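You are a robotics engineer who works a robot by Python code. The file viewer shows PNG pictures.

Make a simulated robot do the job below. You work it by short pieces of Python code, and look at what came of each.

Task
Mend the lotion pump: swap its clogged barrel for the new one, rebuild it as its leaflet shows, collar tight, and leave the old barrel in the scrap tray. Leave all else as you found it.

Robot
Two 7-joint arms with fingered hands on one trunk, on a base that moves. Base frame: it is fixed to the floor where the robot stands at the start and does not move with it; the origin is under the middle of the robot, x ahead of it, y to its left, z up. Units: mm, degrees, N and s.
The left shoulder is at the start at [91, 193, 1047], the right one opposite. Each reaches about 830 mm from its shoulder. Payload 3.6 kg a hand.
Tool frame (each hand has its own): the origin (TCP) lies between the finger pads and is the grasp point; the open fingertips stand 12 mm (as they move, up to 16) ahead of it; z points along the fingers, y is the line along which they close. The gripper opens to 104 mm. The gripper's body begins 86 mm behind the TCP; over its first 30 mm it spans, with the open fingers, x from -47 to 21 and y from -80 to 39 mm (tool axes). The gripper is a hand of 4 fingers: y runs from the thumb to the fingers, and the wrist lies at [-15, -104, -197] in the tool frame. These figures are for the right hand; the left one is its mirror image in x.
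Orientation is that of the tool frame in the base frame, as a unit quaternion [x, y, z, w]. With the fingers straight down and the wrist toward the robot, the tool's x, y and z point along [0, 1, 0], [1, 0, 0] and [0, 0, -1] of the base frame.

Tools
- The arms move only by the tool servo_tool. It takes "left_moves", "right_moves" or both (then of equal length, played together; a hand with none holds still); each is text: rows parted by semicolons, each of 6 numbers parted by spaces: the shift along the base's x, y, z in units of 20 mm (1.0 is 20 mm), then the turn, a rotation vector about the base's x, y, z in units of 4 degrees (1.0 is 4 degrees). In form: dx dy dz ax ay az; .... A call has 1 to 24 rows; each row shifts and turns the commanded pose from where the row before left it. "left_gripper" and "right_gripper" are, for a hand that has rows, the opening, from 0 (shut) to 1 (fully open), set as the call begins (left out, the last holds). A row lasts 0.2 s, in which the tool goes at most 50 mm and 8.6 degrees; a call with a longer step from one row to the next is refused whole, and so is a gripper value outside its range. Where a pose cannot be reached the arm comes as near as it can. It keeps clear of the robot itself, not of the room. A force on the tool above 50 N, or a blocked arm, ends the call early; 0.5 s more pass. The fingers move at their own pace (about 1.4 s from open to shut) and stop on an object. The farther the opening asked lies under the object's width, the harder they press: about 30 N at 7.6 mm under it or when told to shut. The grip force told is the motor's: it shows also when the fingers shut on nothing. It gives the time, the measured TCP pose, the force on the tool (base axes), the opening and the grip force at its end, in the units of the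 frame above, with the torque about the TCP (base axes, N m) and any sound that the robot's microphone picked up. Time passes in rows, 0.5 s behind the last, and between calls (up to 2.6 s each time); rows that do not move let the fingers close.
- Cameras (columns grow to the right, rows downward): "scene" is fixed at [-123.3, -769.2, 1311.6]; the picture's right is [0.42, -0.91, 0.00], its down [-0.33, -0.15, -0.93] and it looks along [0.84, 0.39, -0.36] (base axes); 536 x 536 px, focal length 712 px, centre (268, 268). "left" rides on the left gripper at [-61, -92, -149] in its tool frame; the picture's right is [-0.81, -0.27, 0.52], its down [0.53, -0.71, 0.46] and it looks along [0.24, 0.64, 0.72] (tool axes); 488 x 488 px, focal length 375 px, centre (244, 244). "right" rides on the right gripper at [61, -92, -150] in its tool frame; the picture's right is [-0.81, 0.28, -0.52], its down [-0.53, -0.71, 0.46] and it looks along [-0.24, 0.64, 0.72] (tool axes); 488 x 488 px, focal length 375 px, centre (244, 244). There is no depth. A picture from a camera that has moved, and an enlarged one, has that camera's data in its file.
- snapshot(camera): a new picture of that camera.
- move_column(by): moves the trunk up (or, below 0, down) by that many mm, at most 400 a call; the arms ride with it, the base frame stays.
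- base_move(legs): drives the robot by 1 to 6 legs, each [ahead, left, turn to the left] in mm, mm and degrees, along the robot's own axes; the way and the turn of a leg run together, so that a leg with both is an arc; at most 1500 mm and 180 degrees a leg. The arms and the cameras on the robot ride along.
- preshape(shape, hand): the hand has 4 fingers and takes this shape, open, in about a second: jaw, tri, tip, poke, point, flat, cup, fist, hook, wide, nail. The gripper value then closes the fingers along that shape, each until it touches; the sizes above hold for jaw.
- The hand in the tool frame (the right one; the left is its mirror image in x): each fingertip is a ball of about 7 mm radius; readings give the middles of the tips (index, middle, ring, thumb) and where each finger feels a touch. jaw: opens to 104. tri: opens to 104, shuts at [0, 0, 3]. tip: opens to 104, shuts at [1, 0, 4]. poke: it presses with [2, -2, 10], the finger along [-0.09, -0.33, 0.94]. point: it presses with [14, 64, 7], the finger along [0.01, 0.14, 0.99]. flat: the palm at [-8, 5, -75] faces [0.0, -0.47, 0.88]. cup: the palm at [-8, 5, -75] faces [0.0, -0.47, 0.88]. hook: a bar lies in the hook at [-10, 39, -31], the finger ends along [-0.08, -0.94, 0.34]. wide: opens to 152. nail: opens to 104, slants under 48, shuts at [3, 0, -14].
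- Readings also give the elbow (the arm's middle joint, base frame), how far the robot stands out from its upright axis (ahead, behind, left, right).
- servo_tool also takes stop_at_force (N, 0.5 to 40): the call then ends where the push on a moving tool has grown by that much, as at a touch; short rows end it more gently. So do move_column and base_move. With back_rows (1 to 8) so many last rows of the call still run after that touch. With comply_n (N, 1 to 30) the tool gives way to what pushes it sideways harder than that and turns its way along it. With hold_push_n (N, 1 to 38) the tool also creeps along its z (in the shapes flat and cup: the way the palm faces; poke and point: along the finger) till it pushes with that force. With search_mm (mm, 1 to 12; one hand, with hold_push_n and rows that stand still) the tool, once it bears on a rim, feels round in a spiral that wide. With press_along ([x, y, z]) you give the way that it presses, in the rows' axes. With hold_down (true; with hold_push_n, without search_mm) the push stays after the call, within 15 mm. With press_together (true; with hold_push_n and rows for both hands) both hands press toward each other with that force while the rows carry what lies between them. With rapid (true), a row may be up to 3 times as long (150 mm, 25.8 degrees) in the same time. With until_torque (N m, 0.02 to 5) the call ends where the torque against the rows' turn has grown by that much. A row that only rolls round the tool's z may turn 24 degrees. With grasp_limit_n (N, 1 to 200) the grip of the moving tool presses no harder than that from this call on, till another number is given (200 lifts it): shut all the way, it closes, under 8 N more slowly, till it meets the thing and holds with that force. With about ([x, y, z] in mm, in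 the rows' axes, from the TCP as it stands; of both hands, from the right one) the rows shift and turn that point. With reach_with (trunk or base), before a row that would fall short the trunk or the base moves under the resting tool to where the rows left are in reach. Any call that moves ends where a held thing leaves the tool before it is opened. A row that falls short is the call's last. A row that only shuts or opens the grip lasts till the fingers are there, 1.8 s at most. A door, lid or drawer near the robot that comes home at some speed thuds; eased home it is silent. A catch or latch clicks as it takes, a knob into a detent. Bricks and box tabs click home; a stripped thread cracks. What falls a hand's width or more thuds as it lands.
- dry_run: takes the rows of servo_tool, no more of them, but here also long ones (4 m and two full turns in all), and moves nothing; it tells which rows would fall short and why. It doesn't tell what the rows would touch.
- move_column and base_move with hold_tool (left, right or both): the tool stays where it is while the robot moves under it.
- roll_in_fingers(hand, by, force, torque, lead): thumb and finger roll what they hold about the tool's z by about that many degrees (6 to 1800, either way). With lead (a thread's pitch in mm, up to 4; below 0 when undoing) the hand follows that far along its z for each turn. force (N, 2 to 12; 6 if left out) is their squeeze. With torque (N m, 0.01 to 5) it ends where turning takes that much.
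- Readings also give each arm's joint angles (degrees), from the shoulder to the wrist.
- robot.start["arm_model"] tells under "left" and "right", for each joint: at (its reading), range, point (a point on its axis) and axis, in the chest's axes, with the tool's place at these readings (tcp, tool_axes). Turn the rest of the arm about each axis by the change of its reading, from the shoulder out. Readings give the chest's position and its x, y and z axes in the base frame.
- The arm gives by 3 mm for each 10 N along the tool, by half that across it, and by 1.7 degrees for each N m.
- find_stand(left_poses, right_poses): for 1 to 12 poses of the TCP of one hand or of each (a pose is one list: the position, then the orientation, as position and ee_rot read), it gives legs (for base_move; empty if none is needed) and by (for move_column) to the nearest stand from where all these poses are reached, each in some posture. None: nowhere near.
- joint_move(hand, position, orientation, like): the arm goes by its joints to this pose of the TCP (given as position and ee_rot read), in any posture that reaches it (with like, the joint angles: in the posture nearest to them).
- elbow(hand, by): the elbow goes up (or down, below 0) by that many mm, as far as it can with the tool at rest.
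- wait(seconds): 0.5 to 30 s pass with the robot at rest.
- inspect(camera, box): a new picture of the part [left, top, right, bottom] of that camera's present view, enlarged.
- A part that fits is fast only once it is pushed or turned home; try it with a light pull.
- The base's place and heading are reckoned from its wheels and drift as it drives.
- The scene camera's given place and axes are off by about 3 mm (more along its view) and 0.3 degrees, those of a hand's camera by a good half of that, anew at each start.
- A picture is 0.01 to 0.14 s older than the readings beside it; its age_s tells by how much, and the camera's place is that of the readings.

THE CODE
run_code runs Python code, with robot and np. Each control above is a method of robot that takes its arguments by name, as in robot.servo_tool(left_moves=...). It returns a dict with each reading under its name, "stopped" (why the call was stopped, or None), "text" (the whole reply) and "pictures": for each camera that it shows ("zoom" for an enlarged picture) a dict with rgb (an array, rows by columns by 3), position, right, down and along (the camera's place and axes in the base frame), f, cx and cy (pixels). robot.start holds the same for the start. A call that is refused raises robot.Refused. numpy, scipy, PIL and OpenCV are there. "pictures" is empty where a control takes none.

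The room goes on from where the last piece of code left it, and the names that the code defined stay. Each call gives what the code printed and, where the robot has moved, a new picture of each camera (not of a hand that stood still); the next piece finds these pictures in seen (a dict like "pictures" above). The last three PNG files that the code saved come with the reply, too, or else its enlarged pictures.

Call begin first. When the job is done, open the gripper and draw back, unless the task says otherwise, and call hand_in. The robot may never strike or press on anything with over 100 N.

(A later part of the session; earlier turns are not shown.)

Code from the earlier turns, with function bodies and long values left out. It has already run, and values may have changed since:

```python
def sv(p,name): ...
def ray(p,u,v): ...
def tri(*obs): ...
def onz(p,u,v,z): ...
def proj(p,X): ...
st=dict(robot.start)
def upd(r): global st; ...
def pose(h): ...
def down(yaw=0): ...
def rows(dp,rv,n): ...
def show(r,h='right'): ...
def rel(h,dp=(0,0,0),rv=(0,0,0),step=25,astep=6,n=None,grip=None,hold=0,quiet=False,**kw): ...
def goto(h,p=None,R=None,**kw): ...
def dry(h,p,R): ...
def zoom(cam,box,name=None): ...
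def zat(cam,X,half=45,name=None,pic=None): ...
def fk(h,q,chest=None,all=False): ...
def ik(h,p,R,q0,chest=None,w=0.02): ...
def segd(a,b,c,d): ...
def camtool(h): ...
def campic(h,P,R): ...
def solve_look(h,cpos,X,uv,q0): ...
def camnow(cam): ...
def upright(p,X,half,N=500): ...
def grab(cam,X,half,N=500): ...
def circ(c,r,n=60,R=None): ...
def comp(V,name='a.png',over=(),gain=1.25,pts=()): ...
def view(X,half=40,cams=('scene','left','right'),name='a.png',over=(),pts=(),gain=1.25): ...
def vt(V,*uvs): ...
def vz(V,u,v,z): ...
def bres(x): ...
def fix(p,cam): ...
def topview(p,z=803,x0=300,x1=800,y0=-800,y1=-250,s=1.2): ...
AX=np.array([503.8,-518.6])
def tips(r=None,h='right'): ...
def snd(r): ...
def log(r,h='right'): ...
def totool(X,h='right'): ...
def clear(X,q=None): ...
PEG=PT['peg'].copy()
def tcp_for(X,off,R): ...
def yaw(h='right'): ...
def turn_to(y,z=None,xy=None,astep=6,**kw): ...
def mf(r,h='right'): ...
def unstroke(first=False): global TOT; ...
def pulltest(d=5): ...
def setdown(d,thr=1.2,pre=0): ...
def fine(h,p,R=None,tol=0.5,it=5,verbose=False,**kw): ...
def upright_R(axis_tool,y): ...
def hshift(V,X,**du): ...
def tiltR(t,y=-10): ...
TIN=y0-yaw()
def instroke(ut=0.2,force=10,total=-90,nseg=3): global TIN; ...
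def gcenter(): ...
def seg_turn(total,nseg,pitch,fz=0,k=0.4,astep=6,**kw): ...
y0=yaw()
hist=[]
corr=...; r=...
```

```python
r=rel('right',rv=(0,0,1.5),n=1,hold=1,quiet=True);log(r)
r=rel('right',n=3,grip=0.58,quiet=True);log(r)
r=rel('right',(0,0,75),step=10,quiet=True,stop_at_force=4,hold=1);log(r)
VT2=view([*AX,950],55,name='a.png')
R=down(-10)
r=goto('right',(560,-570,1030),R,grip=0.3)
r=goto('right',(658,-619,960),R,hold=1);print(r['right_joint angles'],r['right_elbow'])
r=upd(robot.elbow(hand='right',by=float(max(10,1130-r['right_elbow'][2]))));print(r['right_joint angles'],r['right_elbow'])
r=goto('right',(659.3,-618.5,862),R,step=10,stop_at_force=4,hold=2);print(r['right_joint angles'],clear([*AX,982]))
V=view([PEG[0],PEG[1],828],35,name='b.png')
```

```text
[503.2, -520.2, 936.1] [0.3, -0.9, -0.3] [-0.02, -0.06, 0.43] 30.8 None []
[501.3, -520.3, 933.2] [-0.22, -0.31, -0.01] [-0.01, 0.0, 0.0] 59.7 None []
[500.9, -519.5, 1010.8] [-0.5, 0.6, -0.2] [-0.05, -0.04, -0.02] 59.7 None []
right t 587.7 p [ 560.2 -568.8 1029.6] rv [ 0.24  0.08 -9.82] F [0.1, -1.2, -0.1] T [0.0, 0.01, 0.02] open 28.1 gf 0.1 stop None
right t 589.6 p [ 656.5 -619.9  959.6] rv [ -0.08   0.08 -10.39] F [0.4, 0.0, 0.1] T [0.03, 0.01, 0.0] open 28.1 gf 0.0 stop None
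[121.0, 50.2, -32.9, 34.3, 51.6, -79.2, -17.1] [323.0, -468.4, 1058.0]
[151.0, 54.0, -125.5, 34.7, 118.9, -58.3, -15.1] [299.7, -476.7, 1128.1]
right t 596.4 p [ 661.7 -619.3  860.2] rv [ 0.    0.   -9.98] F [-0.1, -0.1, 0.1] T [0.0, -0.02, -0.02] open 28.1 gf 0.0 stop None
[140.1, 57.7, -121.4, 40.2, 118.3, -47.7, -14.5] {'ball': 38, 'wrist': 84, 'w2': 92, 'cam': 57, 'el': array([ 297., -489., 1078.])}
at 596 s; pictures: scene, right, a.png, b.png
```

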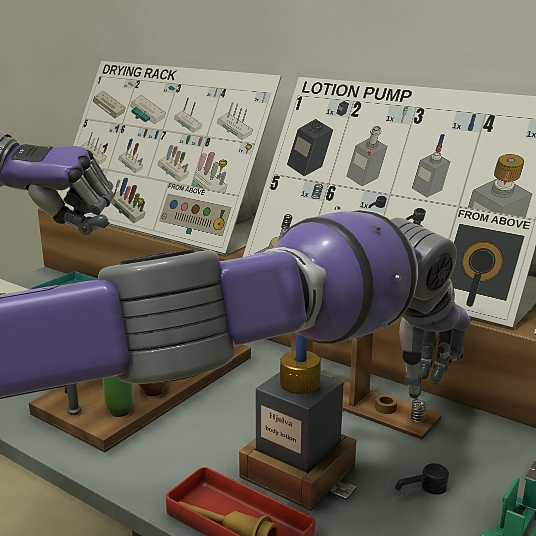

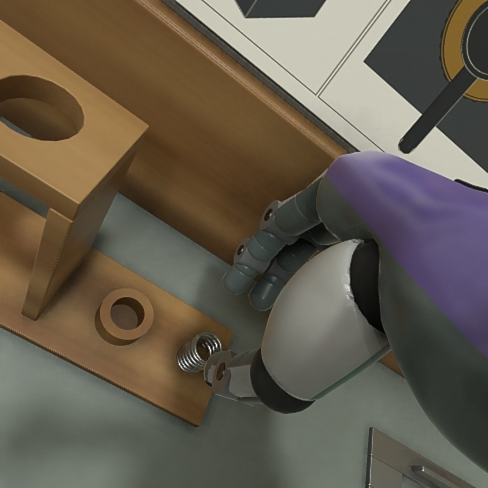

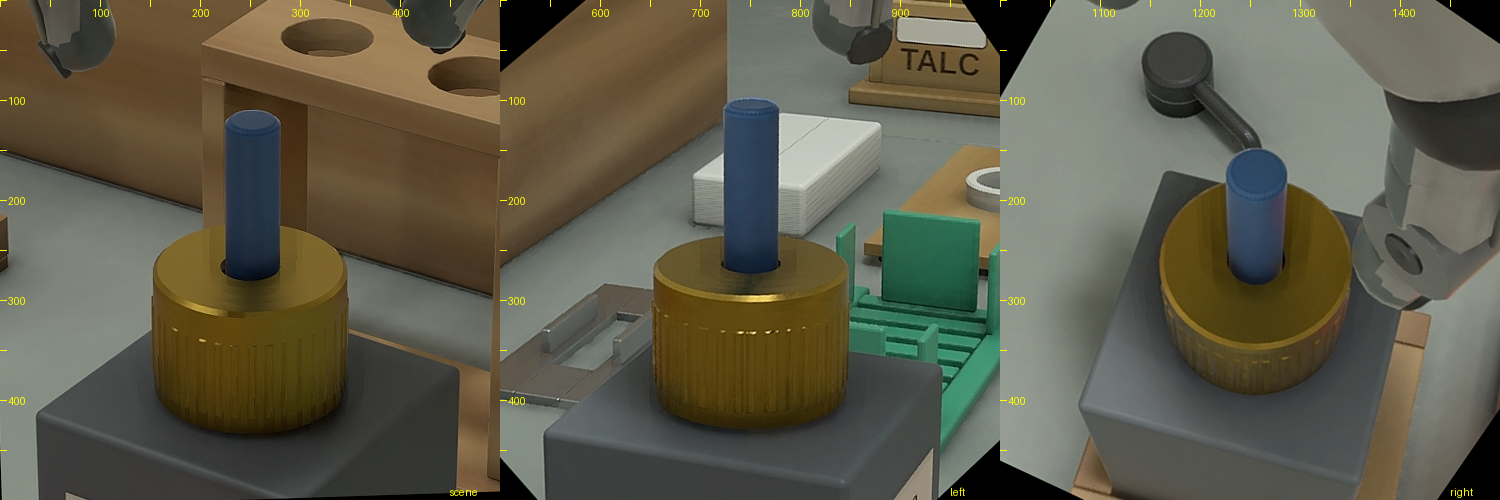

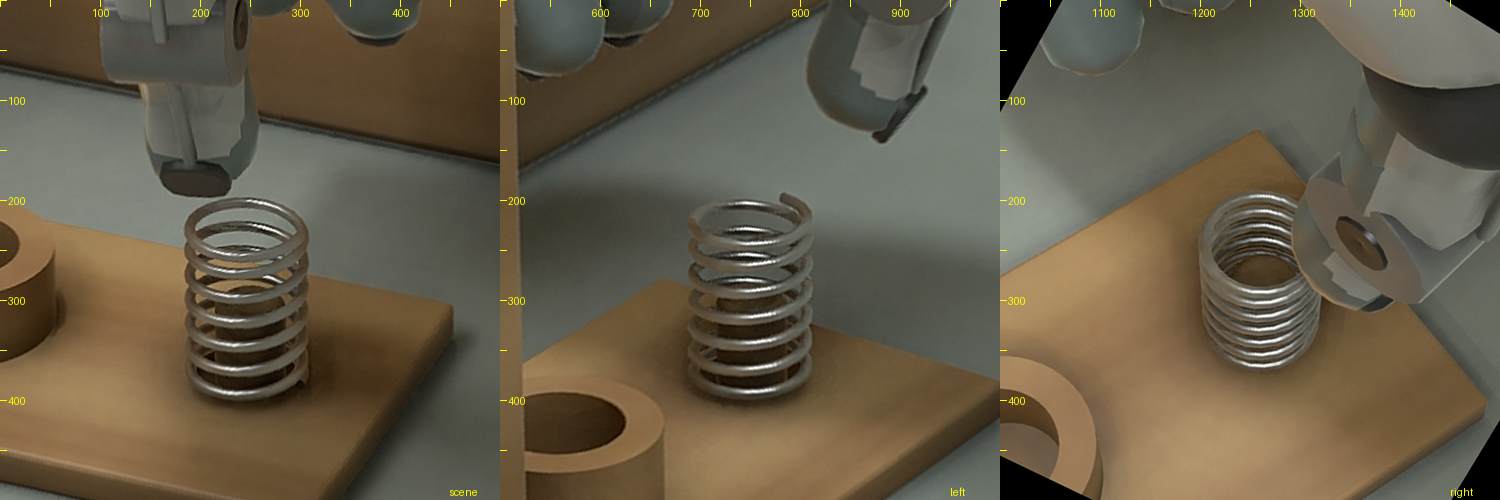

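```python
x=vz(V,1260,243,831.5);t=totool(x);print(x,t,vt(V,(246.5,228),(750,224)))
p=pose('right')[0]
d=0.5*R.apply([t[0],t[1]+1.2,0])+0.5*np.r_[np.array([659.3,-618.0])-p[:2],0];print(d)
r=rel('right',d+[0,0,826.5-p[2]],step=4,hold=2,stop_at_force=2.5,quiet=True);log(r);print(clear([*AX,982]))
r=rel('right',n=4,grip=0.0,grasp_limit_n=5,quiet=True);log(r);print(r['right_touch'],r['right_fingertips'],r['right_gripper_force'])
V=view([PEG[0],PEG[1],818],30,name='a.png')
r=rel('right',(0,0,24),step=3,hold=1,stop_at_force=2.5,quiet=True);log(r)
V=view([PEG[0],PEG[1],835],35,name='b.png')
```

```text
[ 657.02 -619.2   831.5 ] [-0.71 -4.62 28.7 ] (array([ 658.37, -618.51,  831.98]), [0.24, 0.24])
[-2.95  0.6   0.  ]
[657.5, -618.8, 828.4] [-0.2, -0.45, -0.41] [0.01, -0.01, 0.03] 28.1 None []
{'ball': 22, 'wrist': 66, 'w2': 85, 'cam': 48, 'el': array([ 293., -493., 1065.])}
[657.6, -618.8, 828.6] [-0.06, 0.11, 0.19] [0.0, -0.02, -0.01] 7.1 None []
[[5.4, 7.4, 4.7], [-6.8, 7.1, 3.6], None, [0.0, -8.6, 2.6]] [[8.3, 11.2, 4.0], [-9.2, 12.8, 3.6], [-25.6, -7.2, -63.3], [0.3, -13.4, 4.2]] 5.6
[658.5, -618.5, 852.7] [0.3, 0.4, -0.2] [-0.01, -0.01, -0.02] 8.1 None []
at 603 s; pictures: scene, right, a.png, b.png
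```

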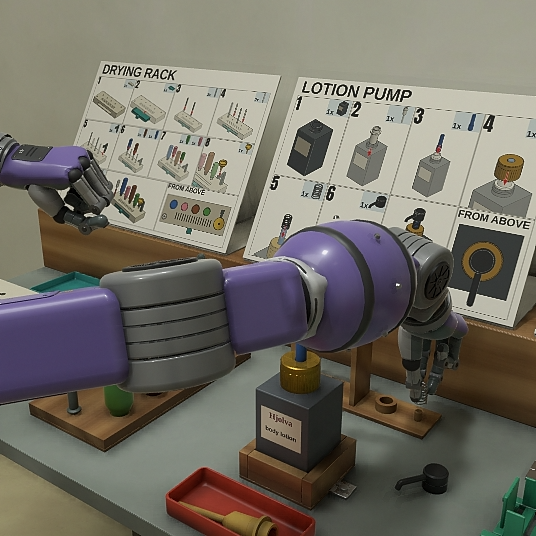

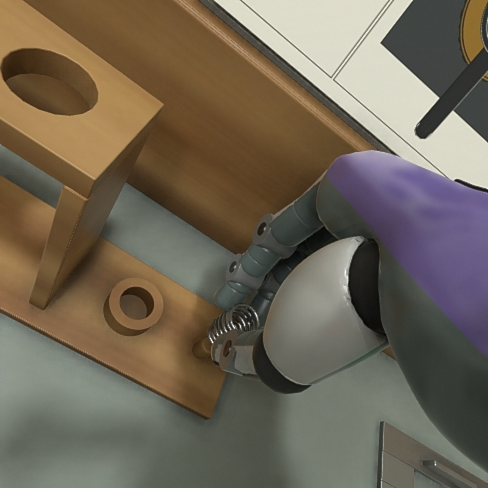

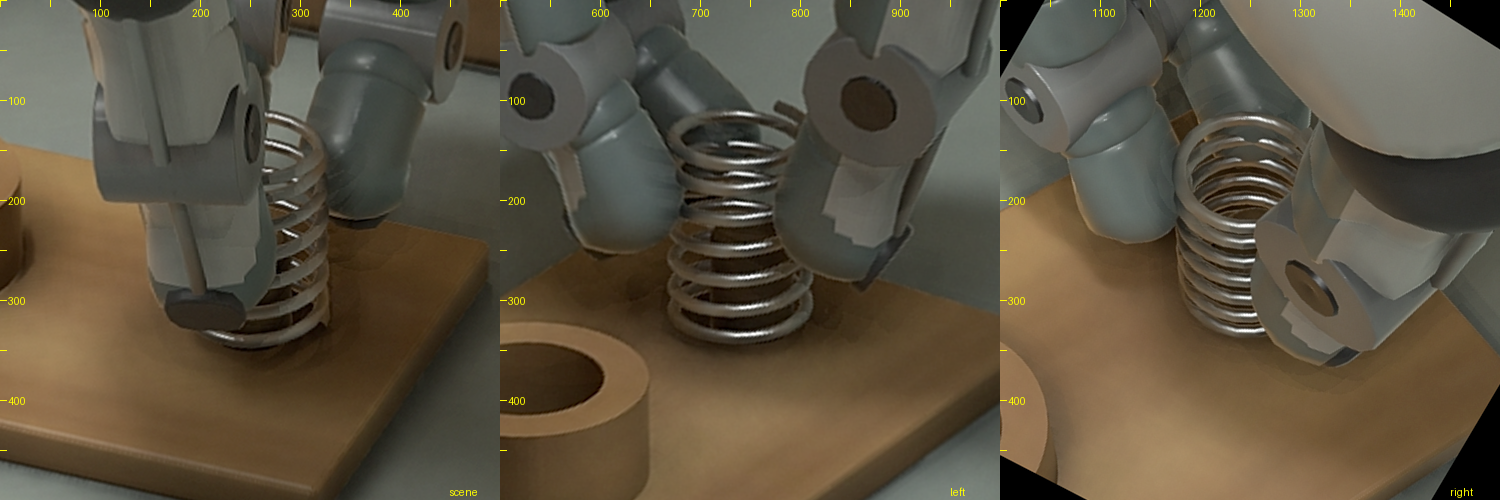

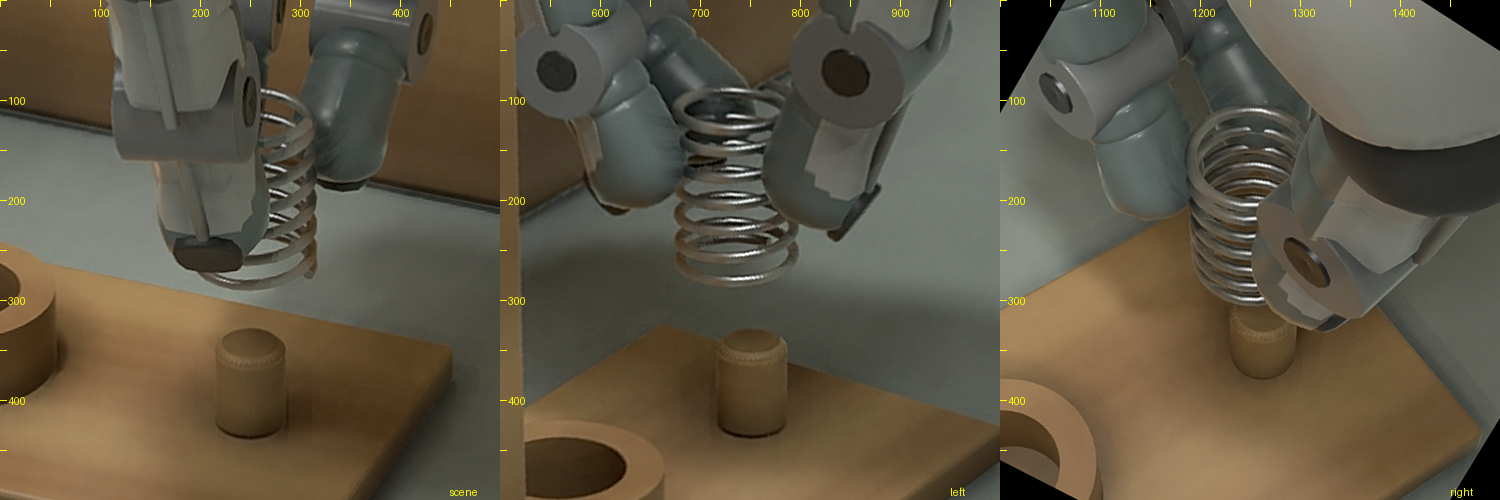

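```python
r=rel('right',(0,0,175),step=20,quiet=True);log(r)
R=down(-20)
r=goto('right',(AX[0]-0.5,AX[1],1020),R,step=20,astep=3,hold=1)
r=goto('right',(AX[0]-0.5,AX[1],1007),R,step=5,hold=2);print(r['right_joint angles'],r['right_elbow'])
V=view([*AX,992],30,name='a.png')
```

```text
[657.4, -618.9, 1012.4] [0.3, 1.0, -0.4] [-0.01, 0.02, -0.01] 8.1 None []
right t 607.7 p [ 503.6 -518.5 1018.9] rv [ -0.33  -0.16 -19.95] F [-0.6, 0.2, -0.6] T [-0.02, -0.04, -0.02] open 8.1 gf 5.3 stop None
right t 608.7 p [ 503.  -517.5 1008. ] rv [  0.33   0.33 -19.95] F [0.0, -0.7, 0.2] T [-0.01, 0.02, -0.03] open 8.3 gf 5.1 stop None
[161.7, 86.8, -97.2, 102.8, 77.5, -87.2, 33.3] [151.0, -550.7, 1068.3]
at 609 s; pictures: scene, right, a.png
```

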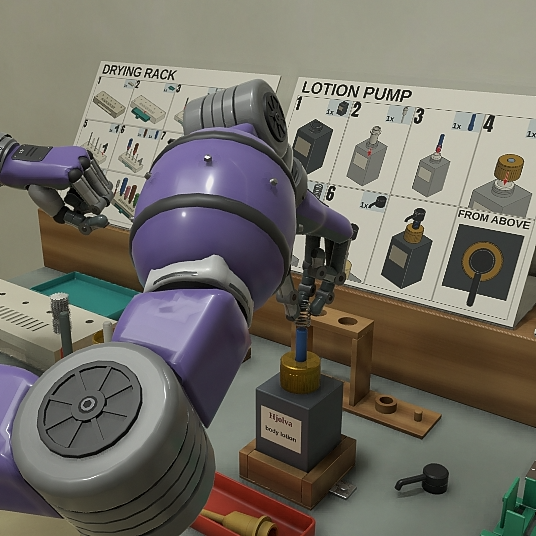

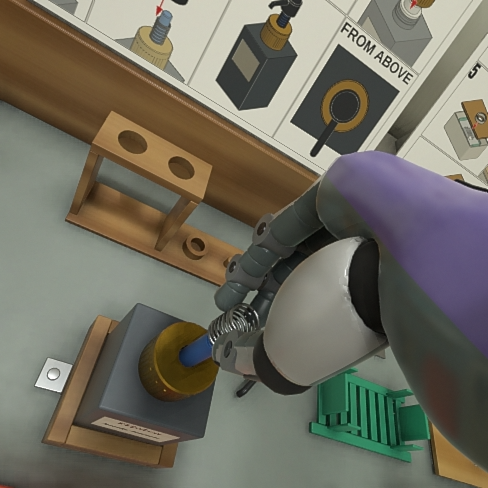

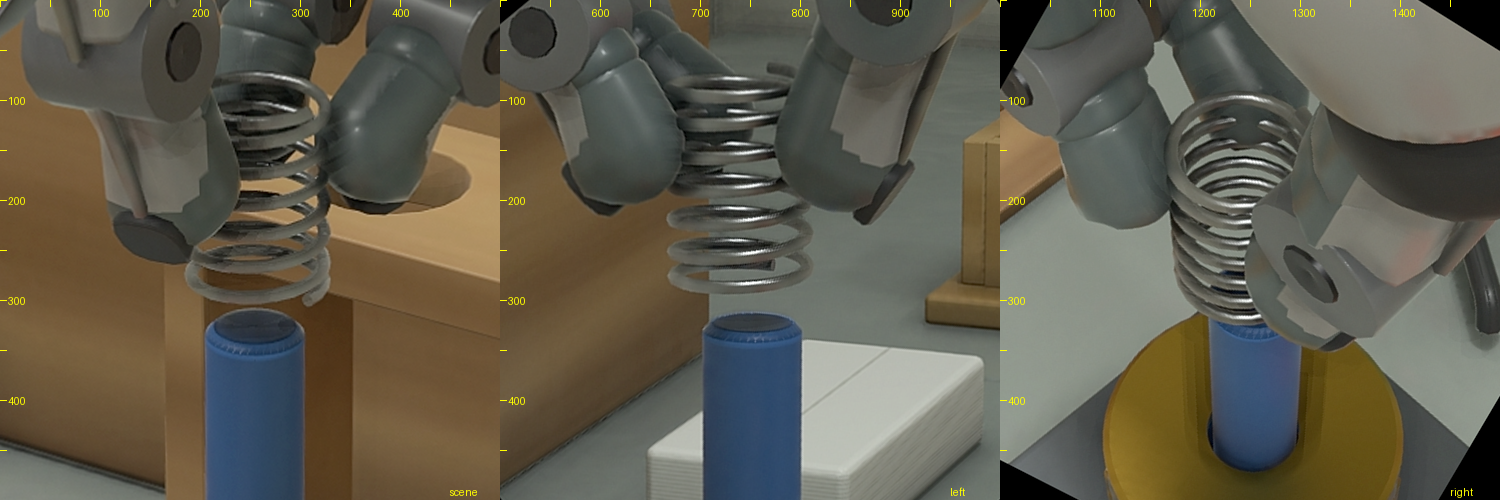

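```python
d=hshift(V,[*AX,985],scene=-3,left=12);print(d)
r=rel('right',d+[0,0,-2.5],n=2,hold=2,quiet=True);log(r)
V=view([*AX,992],30,name='a.png')
```

```text
[-1.44 -0.18  0.  ]
[502.4, -518.9, 1005.3] [-0.02, -0.31, -0.04] [-0.02, 0.02, 0.01] 8.5 None []
at 610 s; pictures: scene, a.png
```

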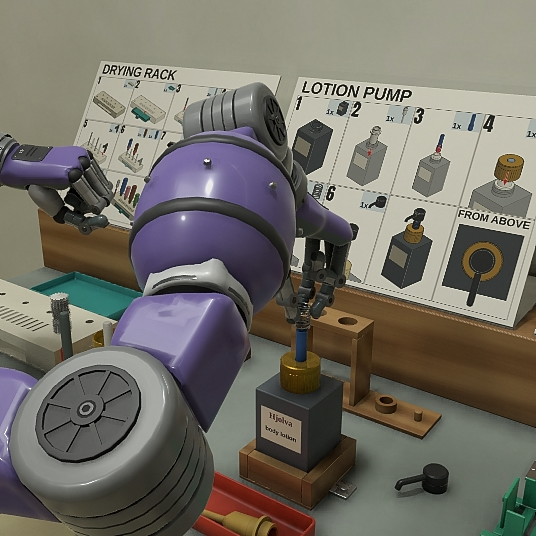

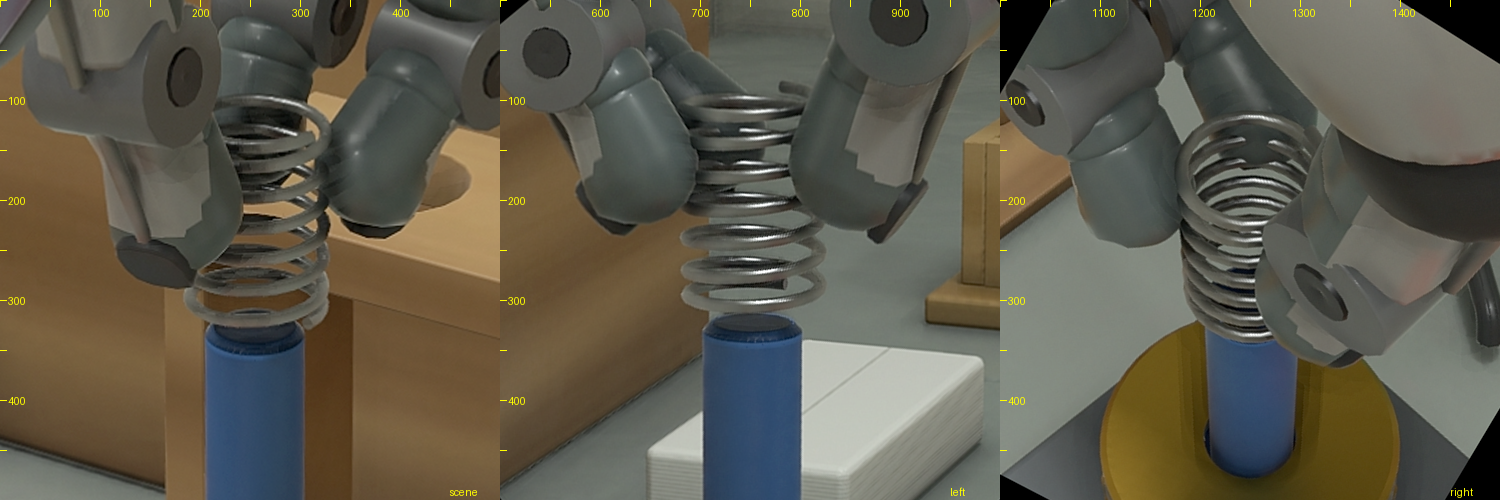

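```python
r=rel('right',(0,0.15,-14),step=1,hold=2,stop_at_force=1.8,quiet=True);log(r)
V=view([*AX,980],35,name='a.png')
if not r['stopped']:
    r=rel('right',(0,0,-20),step=2,hold=1,stop_at_force=1.8,quiet=True);log(r)
if not r['stopped']:
    r=rel('right',(0,0,-7),step=1,hold=2,stop_at_force=1.8,quiet=True);log(r)
V=view([*AX,962],35,name='b.png')
```

```text
[502.1, -518.6, 990.8] [0.11, 0.11, 0.64] [0.03, 0.01, 0.0] 7.4 None []
[502.2, -518.3, 971.7] [-0.7, -1.0, -0.2] [0.0, -0.02, 0.0] 7.4 None []
[501.6, -517.3, 967.3] [-0.2, 0.1, 0.2] [0.03, -0.03, 0.02] 7.4 stopped in row 7 (right hand): the force on the tool changed by as much as was asked; the commanded pose now lies on the row's line, as far along as the tool got []
at 618 s; pictures: scene, right, a.png, b.png
```

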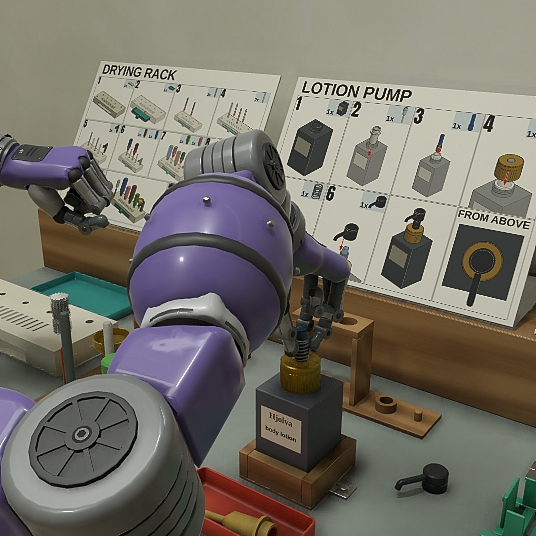

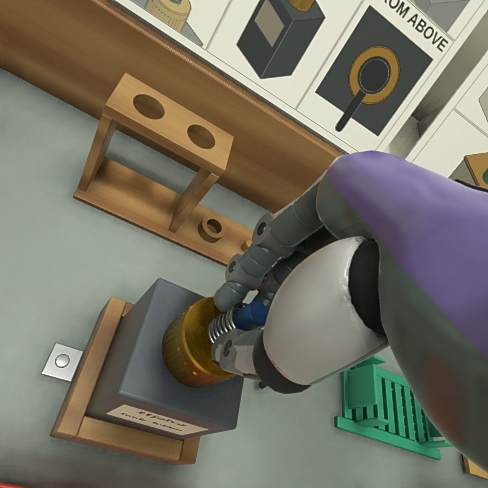

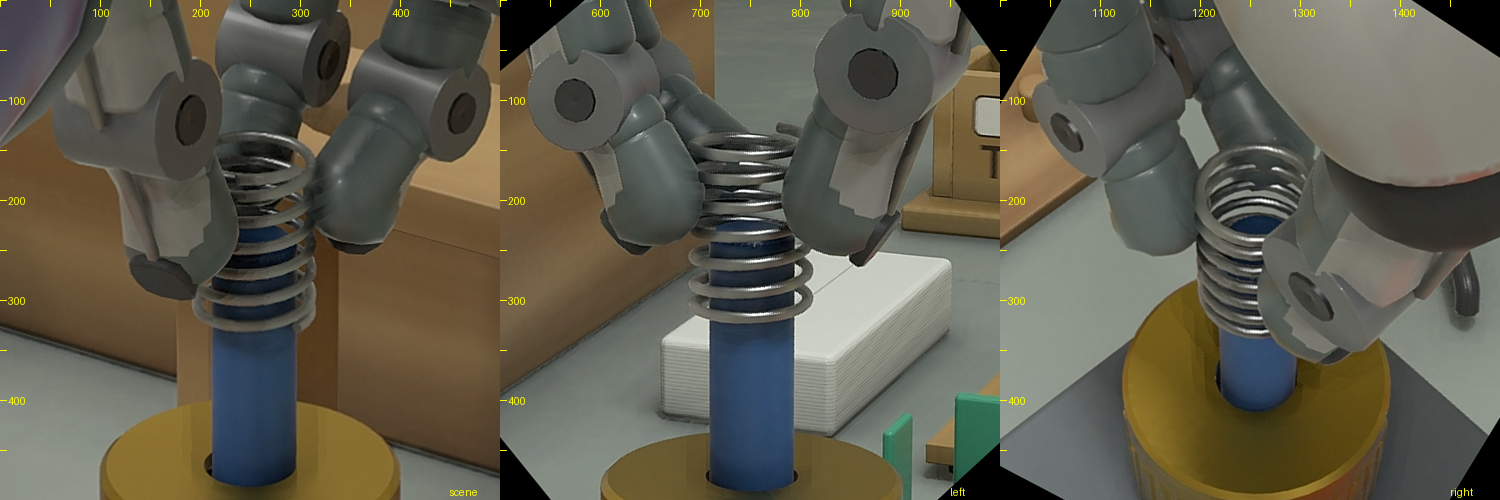

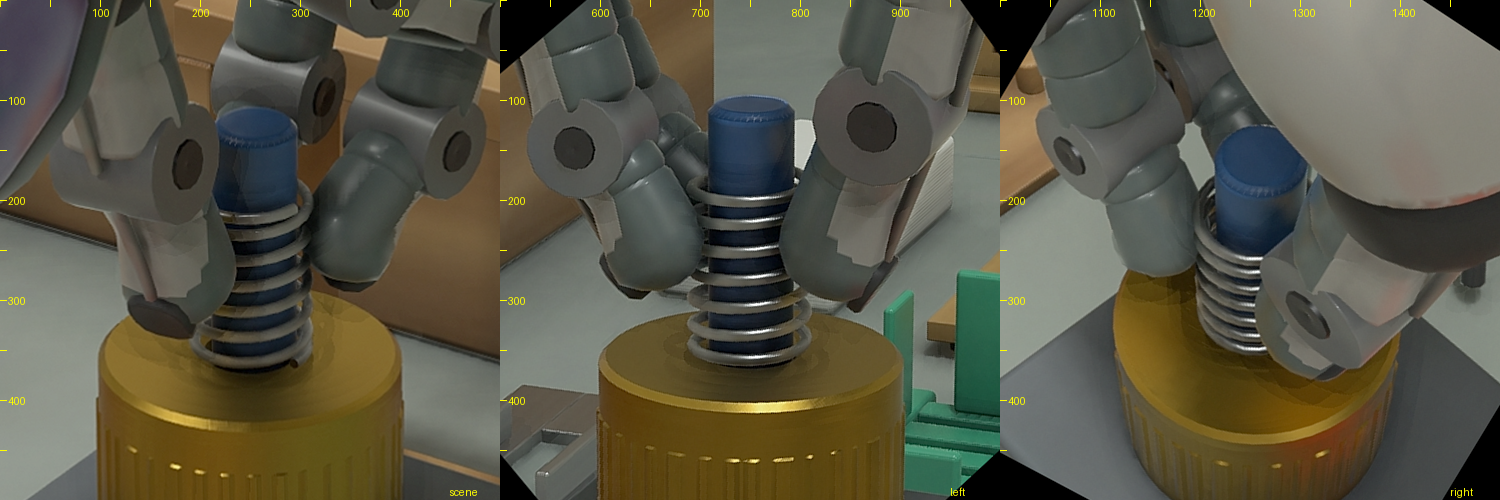

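```python
r=rel('right',n=3,grip=0.3,quiet=True);log(r)
r=rel('right',(0,0,50),step=8,quiet=True,hold=1,stop_at_force=3);log(r)
VSP=view([*AX,965],40,name='a.png')
R=down(0)
r=goto('right',(541,-665,1010),R,grip=0.48)
r=goto('right',(541,-665,850),R,step=15,stop_at_force=4,hold=2);print(r['right_joint angles'],clear([*AX,982]))
V=view([535,-655,820],50,name='b.png',cams=('scene','right'))
```

```text
[501.6, -517.4, 967.0] [-0.04, 0.16, 0.33] [-0.02, 0.03, 0.01] 27.5 None []
[502.3, -516.8, 1015.7] [0.3, 0.0, 0.5] [0.0, 0.01, -0.04] 27.5 None []
right t 624.0 p [ 539.5 -668.2 1012.9] rv [ 0.08 -0.4  -0.08] F [-0.1, 0.0, -0.3] T [0.01, 0.01, 0.0] open 45.2 gf 0.0 stop None
right t 631.0 p [ 541.  -663.4  848.2] rv [-0.16  0.    0.  ] F [0.1, 0.2, 0.2] T [-0.04, 0.0, 0.0] open 45.1 gf 0.0 stop None
[127.6, 82.8, -92.0, 61.3, 105.4, -55.9, -26.1] {'ball': 138, 'wrist': 134, 'w2': 119, 'cam': 71, 'el': array([ 178., -545., 1046.])}
at 631 s; pictures: scene, right, a.png, b.png
```

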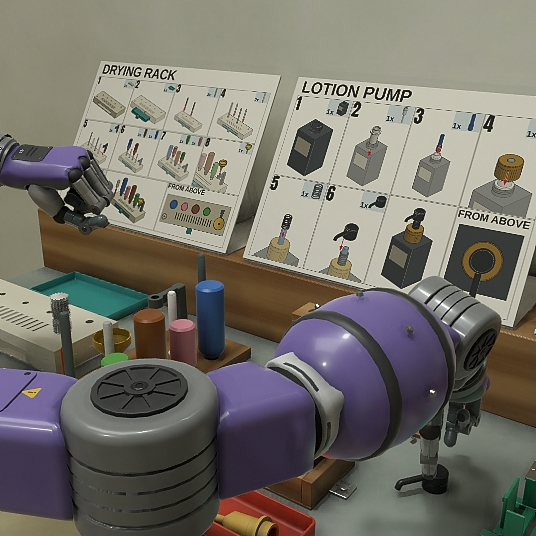

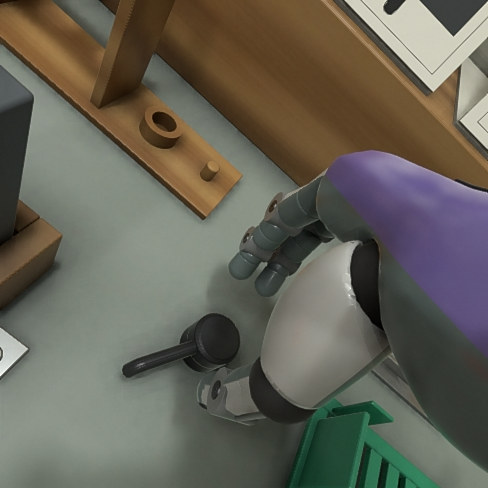

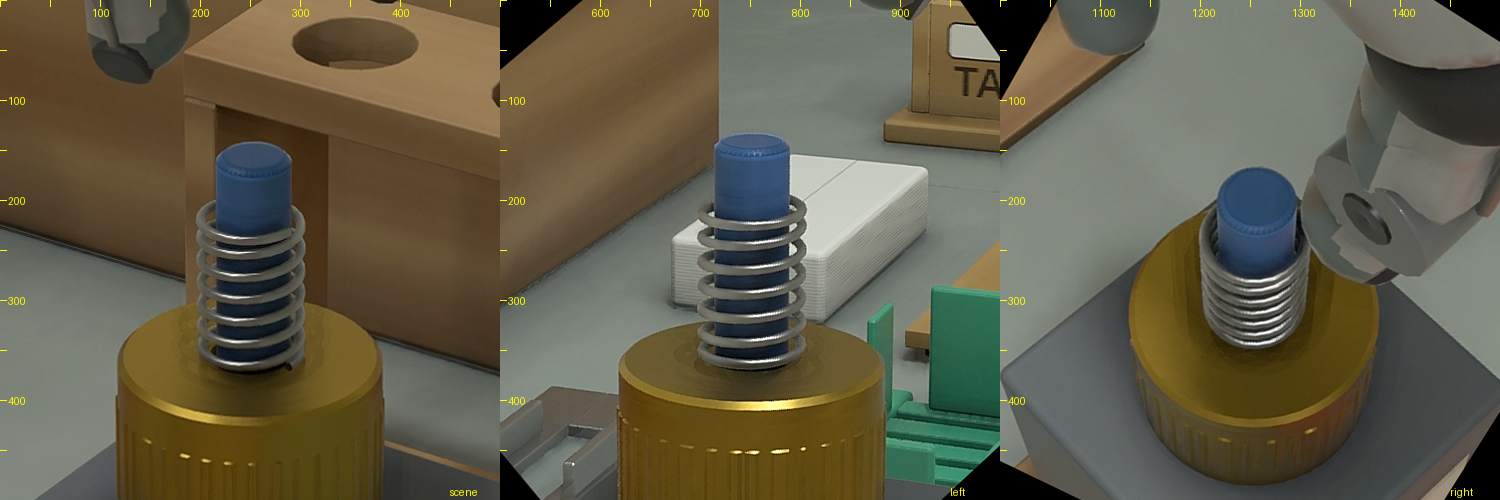

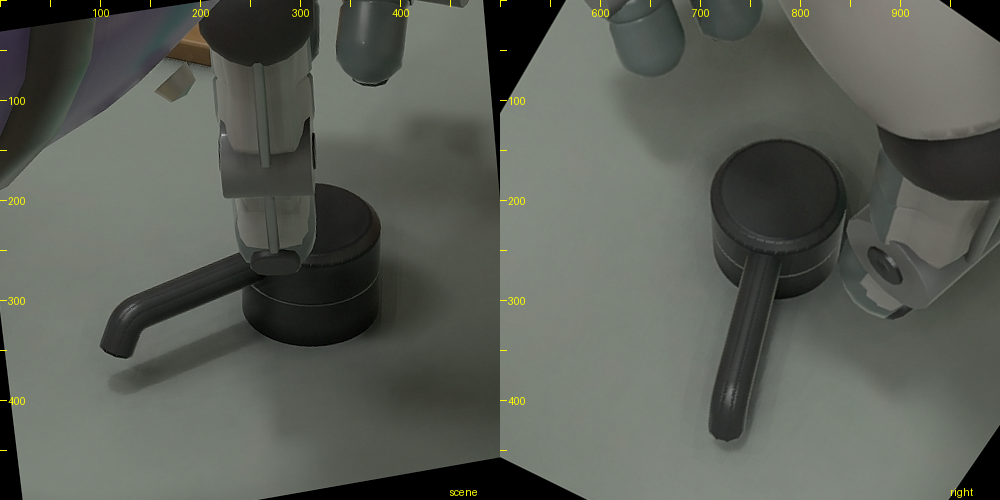

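```python
x=vz(V,779,191,823.5);t=totool(x);sp,e=vt(V,(118,352),(726,434));hc=vt(V,(311,220),(779,191));print(x,t,sp,e,hc)
AZ0=np.degrees(np.arctan2(*(sp-hc[0])[1::-1]));print('spout az',AZ0)
p=pose('right')[0]
d=R.apply([t[0],t[1]+0.5,0]);print(d)
r=rel('right',d+[0,0,816-p[2]],step=4,hold=2,stop_at_force=2.5,quiet=True);log(r)
r=rel('right',n=4,grip=0.0,grasp_limit_n=15,quiet=True);log(r);print(r['right_touch'],r['right_fingertips'],r['right_gripper_force'])
V=view([541,-665,815],45,name='a.png',cams=('scene','right'))
r=rel('right',(0,0,20),step=4,quiet=True,hold=1);log(r)
V=view([541,-665,835],45,name='b.png',cams=('scene','right'))
```

```text
[ 541.65 -666.32  823.5 ] [-2.85  0.65 24.71] [ 508.2  -632.6   811.35] [0.72, 0.72] (array([ 541.42, -666.19,  824.12]), [0.12, 0.12])
spout az 134.67531469770944
[ 1.15 -2.85  0.  ]
[543.8, -666.0, 817.0] [-0.02, 0.02, -0.11] [0.03, 0.01, 0.0] 45.1 None []
[543.8, -666.1, 817.1] [0.3, -0.02, 0.06] [0.0, -0.04, -0.02] 19.5 None []
[[6.0, 14.1, 3.6], [-6.1, 14.0, 3.8], None, [-0.8, -12.3, 2.9]] [[9.5, 16.9, 4.1], [-9.1, 17.8, 4.9], [-25.0, -7.2, -63.1], [0.5, -16.9, 2.1]] 14.8
[543.9, -665.0, 835.3] [0.7, 0.1, -0.1] [0.01, 0.0, -0.03] 19.2 None []
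at 637 s; pictures: scene, right, a.png, b.png
```

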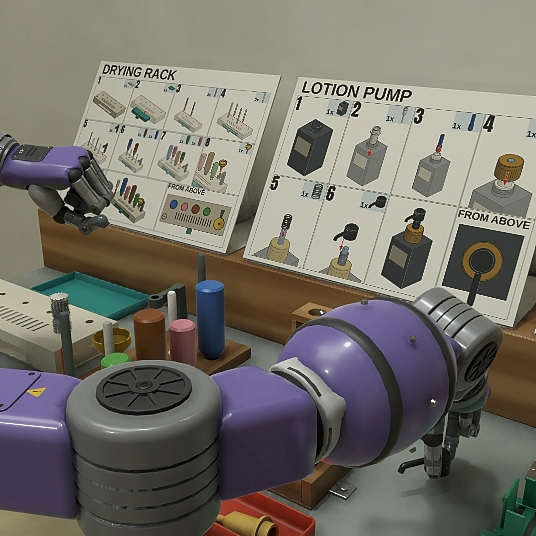

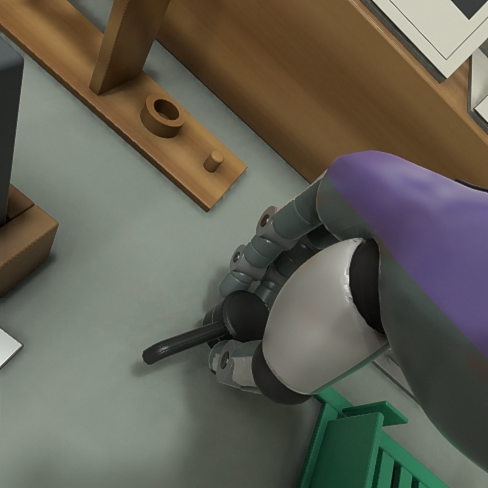

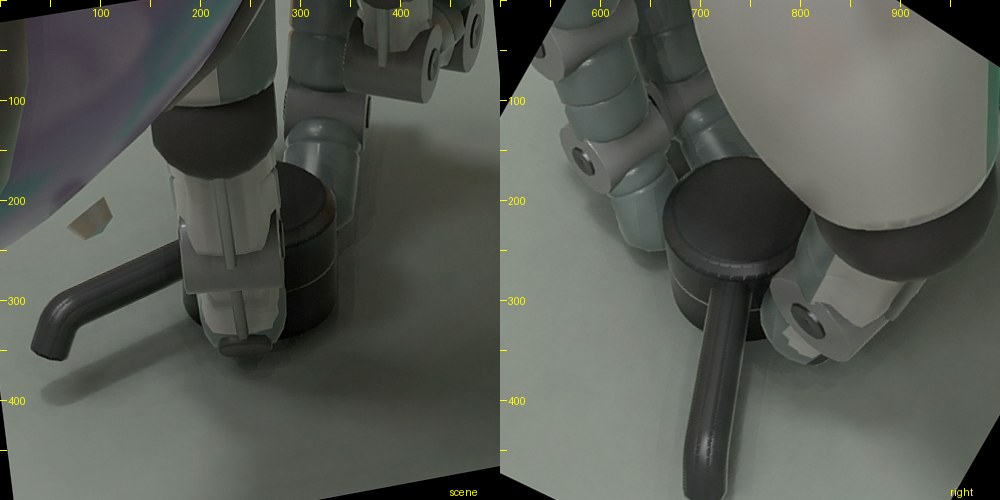

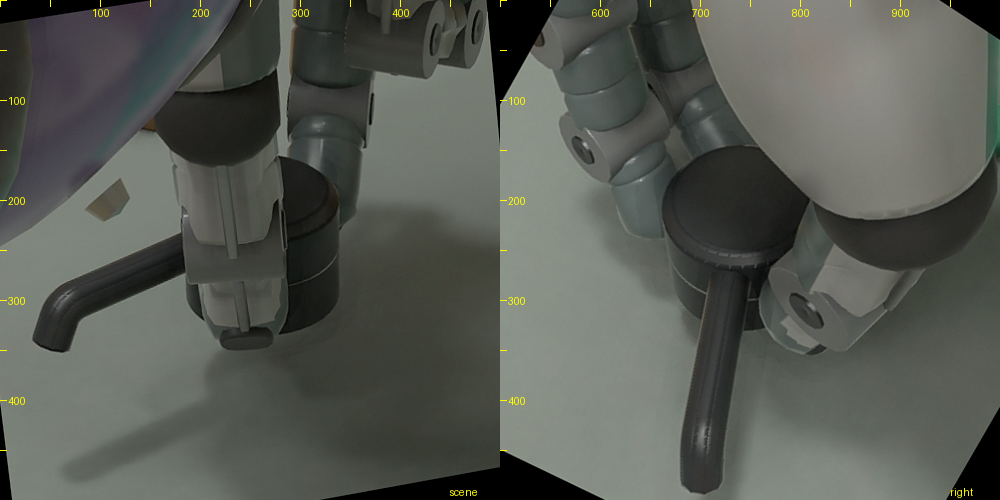

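```python
r=rel('right',(0,0,185),step=20,quiet=True);log(r)
r=goto('right',(*AX,1020),down(35),step=20,astep=4,hold=1);print(r['right_joint angles'],r['right_elbow'])
r=upd(robot.elbow(hand='right',by=float(max(10,1150-r['right_elbow'][2]))));print(r['right_joint angles'],r['right_elbow'])
r=goto('right',(*AX,1008),down(35),step=4,hold=2)
V=view([AX[0]-12,AX[1]+2,995],45,name='a.png')
```

```text
[541.8, -666.1, 1020.6] [0.1, 0.2, -0.8] [-0.03, -0.01, -0.03] 19.5 None []
right t 641.4 p [ 504.8 -516.7 1021. ] rv [-0.08  0.25 34.97] F [-0.4, -0.2, 0.8] T [0.01, -0.01, 0.0] open 18.9 gf 10.9 stop None
[139.1, 81.2, -72.5, 78.2, 107.4, -90.5, -32.7] [180.7, -542.7, 1071.2]
[153.4, 81.7, -90.4, 78.2, 110.3, -87.9, -33.6] [176.4, -542.9, 1083.2]
right t 643.9 p [ 505.4 -517.4 1010.8] rv [-0.33 -0.33 35.33] F [-0.1, -0.1, -0.7] T [0.03, -0.01, -0.01] open 20.0 gf 10.7 stop None
at 644 s; pictures: scene, right, a.png
```

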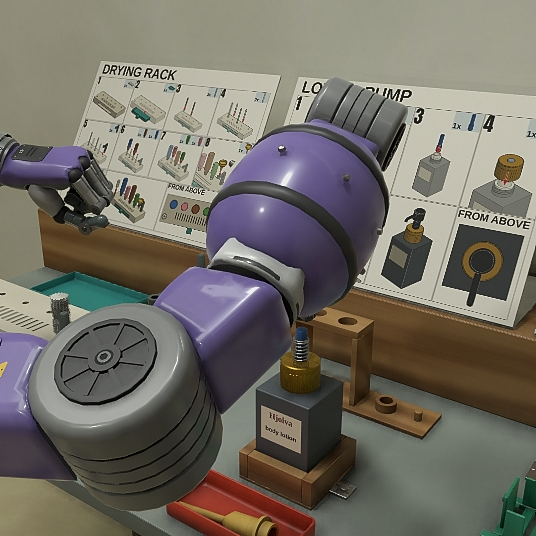

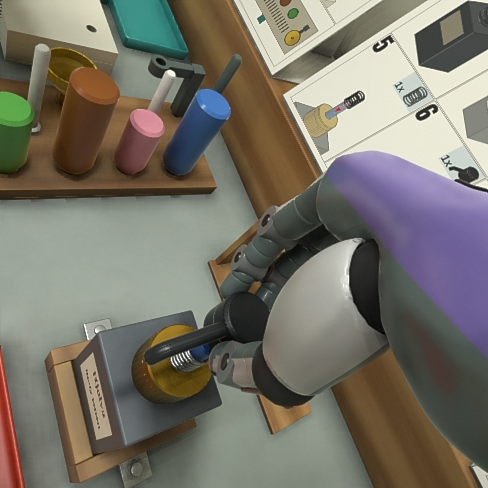

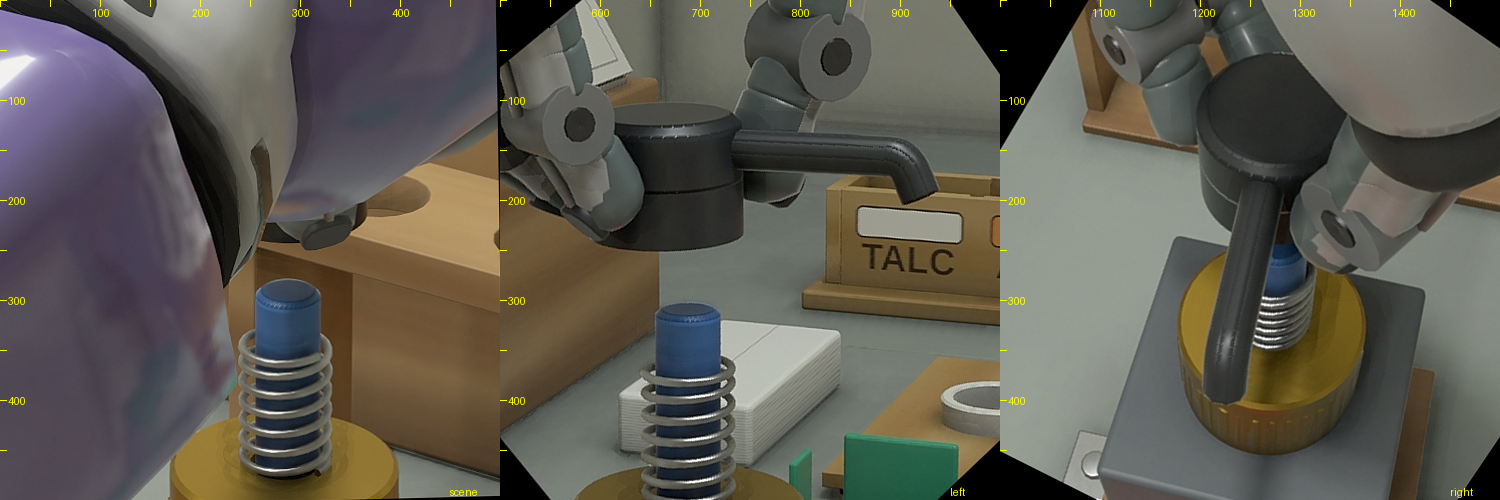

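```python
d=hshift(V,[*AX,990],scene=-1.5,left=22);print(d)
r=rel('right',d+[0,0,-7],n=4,hold=2,quiet=True,stop_at_force=2);log(r);print(r['right_touch'],r['right_gripper_force'])
V=view([*AX,990],30,name='a.png')
V2=view([AX[0]-15,AX[1]+2,990],50,name='b.png',cams=('left','right'))
```

```text
[-3.86 -1.29  0.  ]
[501.8, -519.1, 1002.8] [-0.45, 0.49, -0.09] [0.03, 0.0, -0.03] 19.8 None []
[[5.3, 13.6, 4.1], [-7.3, 13.6, 3.7], None, [-1.1, -13.4, 3.7]] 10.5
at 645 s; pictures: scene, right, a.png, b.png
```

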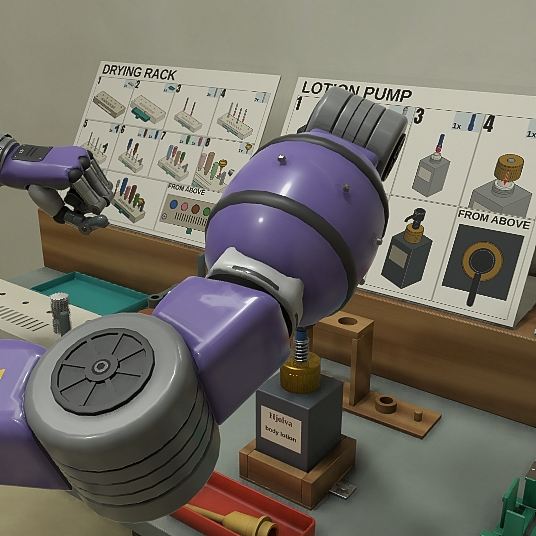

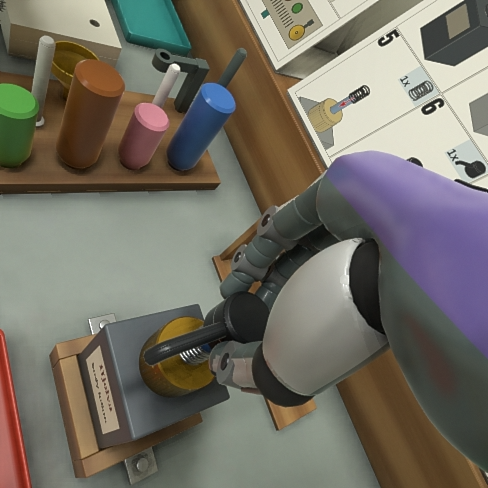

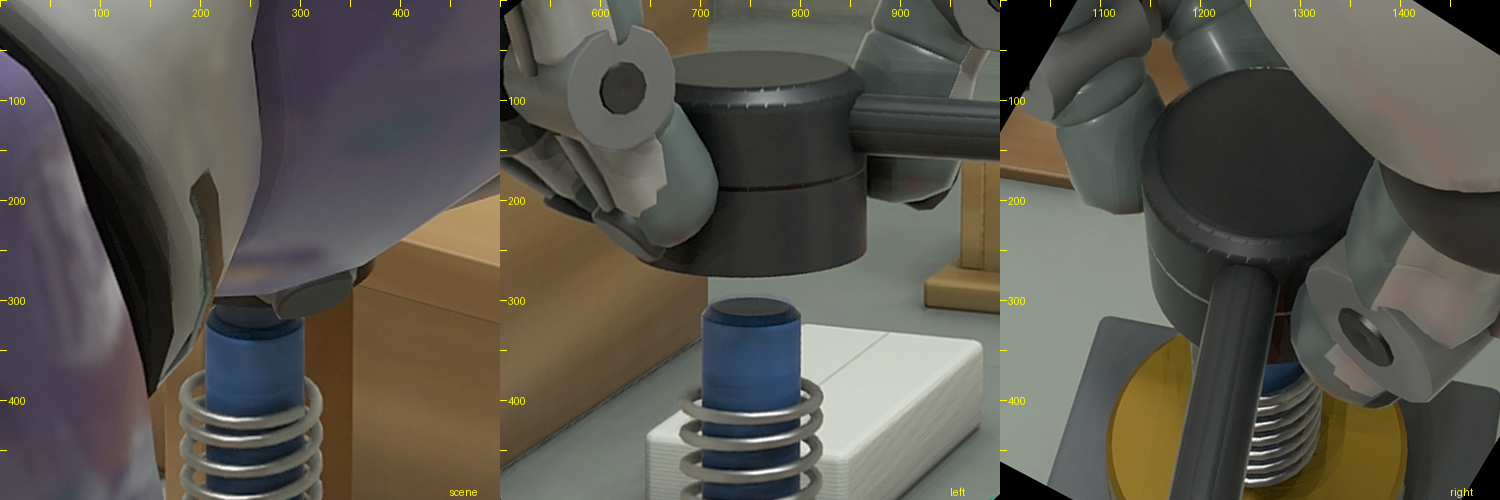

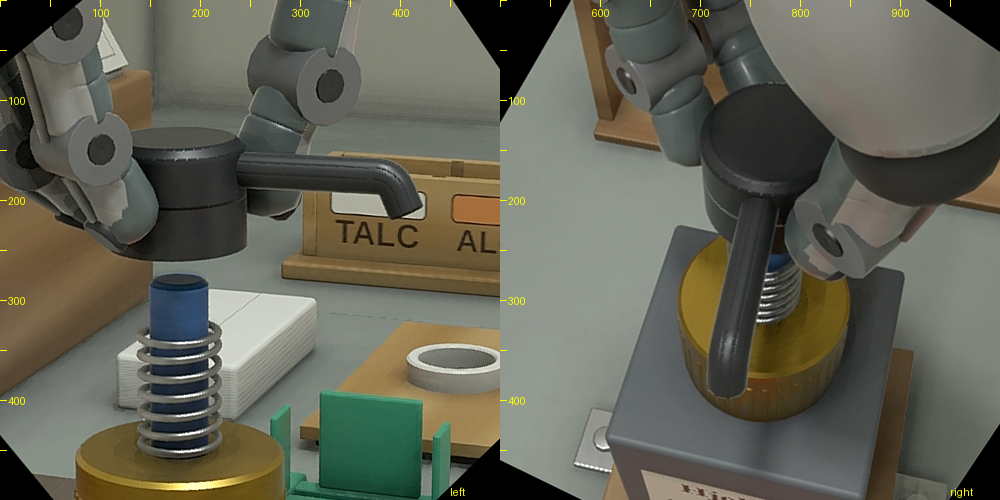

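```python
sp,e=vt(V2,(406,213),(727,392));hc,e2=vt(V2,(176,138),(773,131));print(sp,e,hc,e2,np.degrees(np.arctan2(*(sp-hc)[1::-1])))
d=hshift(V,[*AX,990],scene=-3,left=1.5);print(d)
r=rel('right',d,n=1,hold=1,quiet=True)
r=rel('right',(0,0,-20),step=1,hold=2,stop_at_force=2.5,quiet=True);log(r)
r=upd(robot.wait(seconds=0.6));log(r);print(r['right_touch'],r['right_gripper_force'])
V=view([*AX,975],40,name='a.png')
```

```text
[ 456.24 -513.86  998.61] [1.44, 1.44] [ 503.58 -520.42 1011.06] [0.94, 0.94] 172.11324507032242
[-0.24  0.29  0.  ]
[501.4, -519.3, 992.8] [0.6, 1.1, 0.4] [0.02, 0.01, -0.03] 20.8 stopped in row 13 (right hand): the force on the tool changed by as much as was asked; the commanded pose now lies on the row's line, as far along as the tool got []
[501.4, -519.4, 992.9] [-0.14, -0.25, 0.02] [-0.01, 0.02, 0.02] 20.0 None []
[[5.8, 12.7, 4.3], [-7.2, 12.8, 3.8], None, [-0.9, -13.5, 2.4]] 10.4
at 650 s; pictures: scene, right, a.png
```

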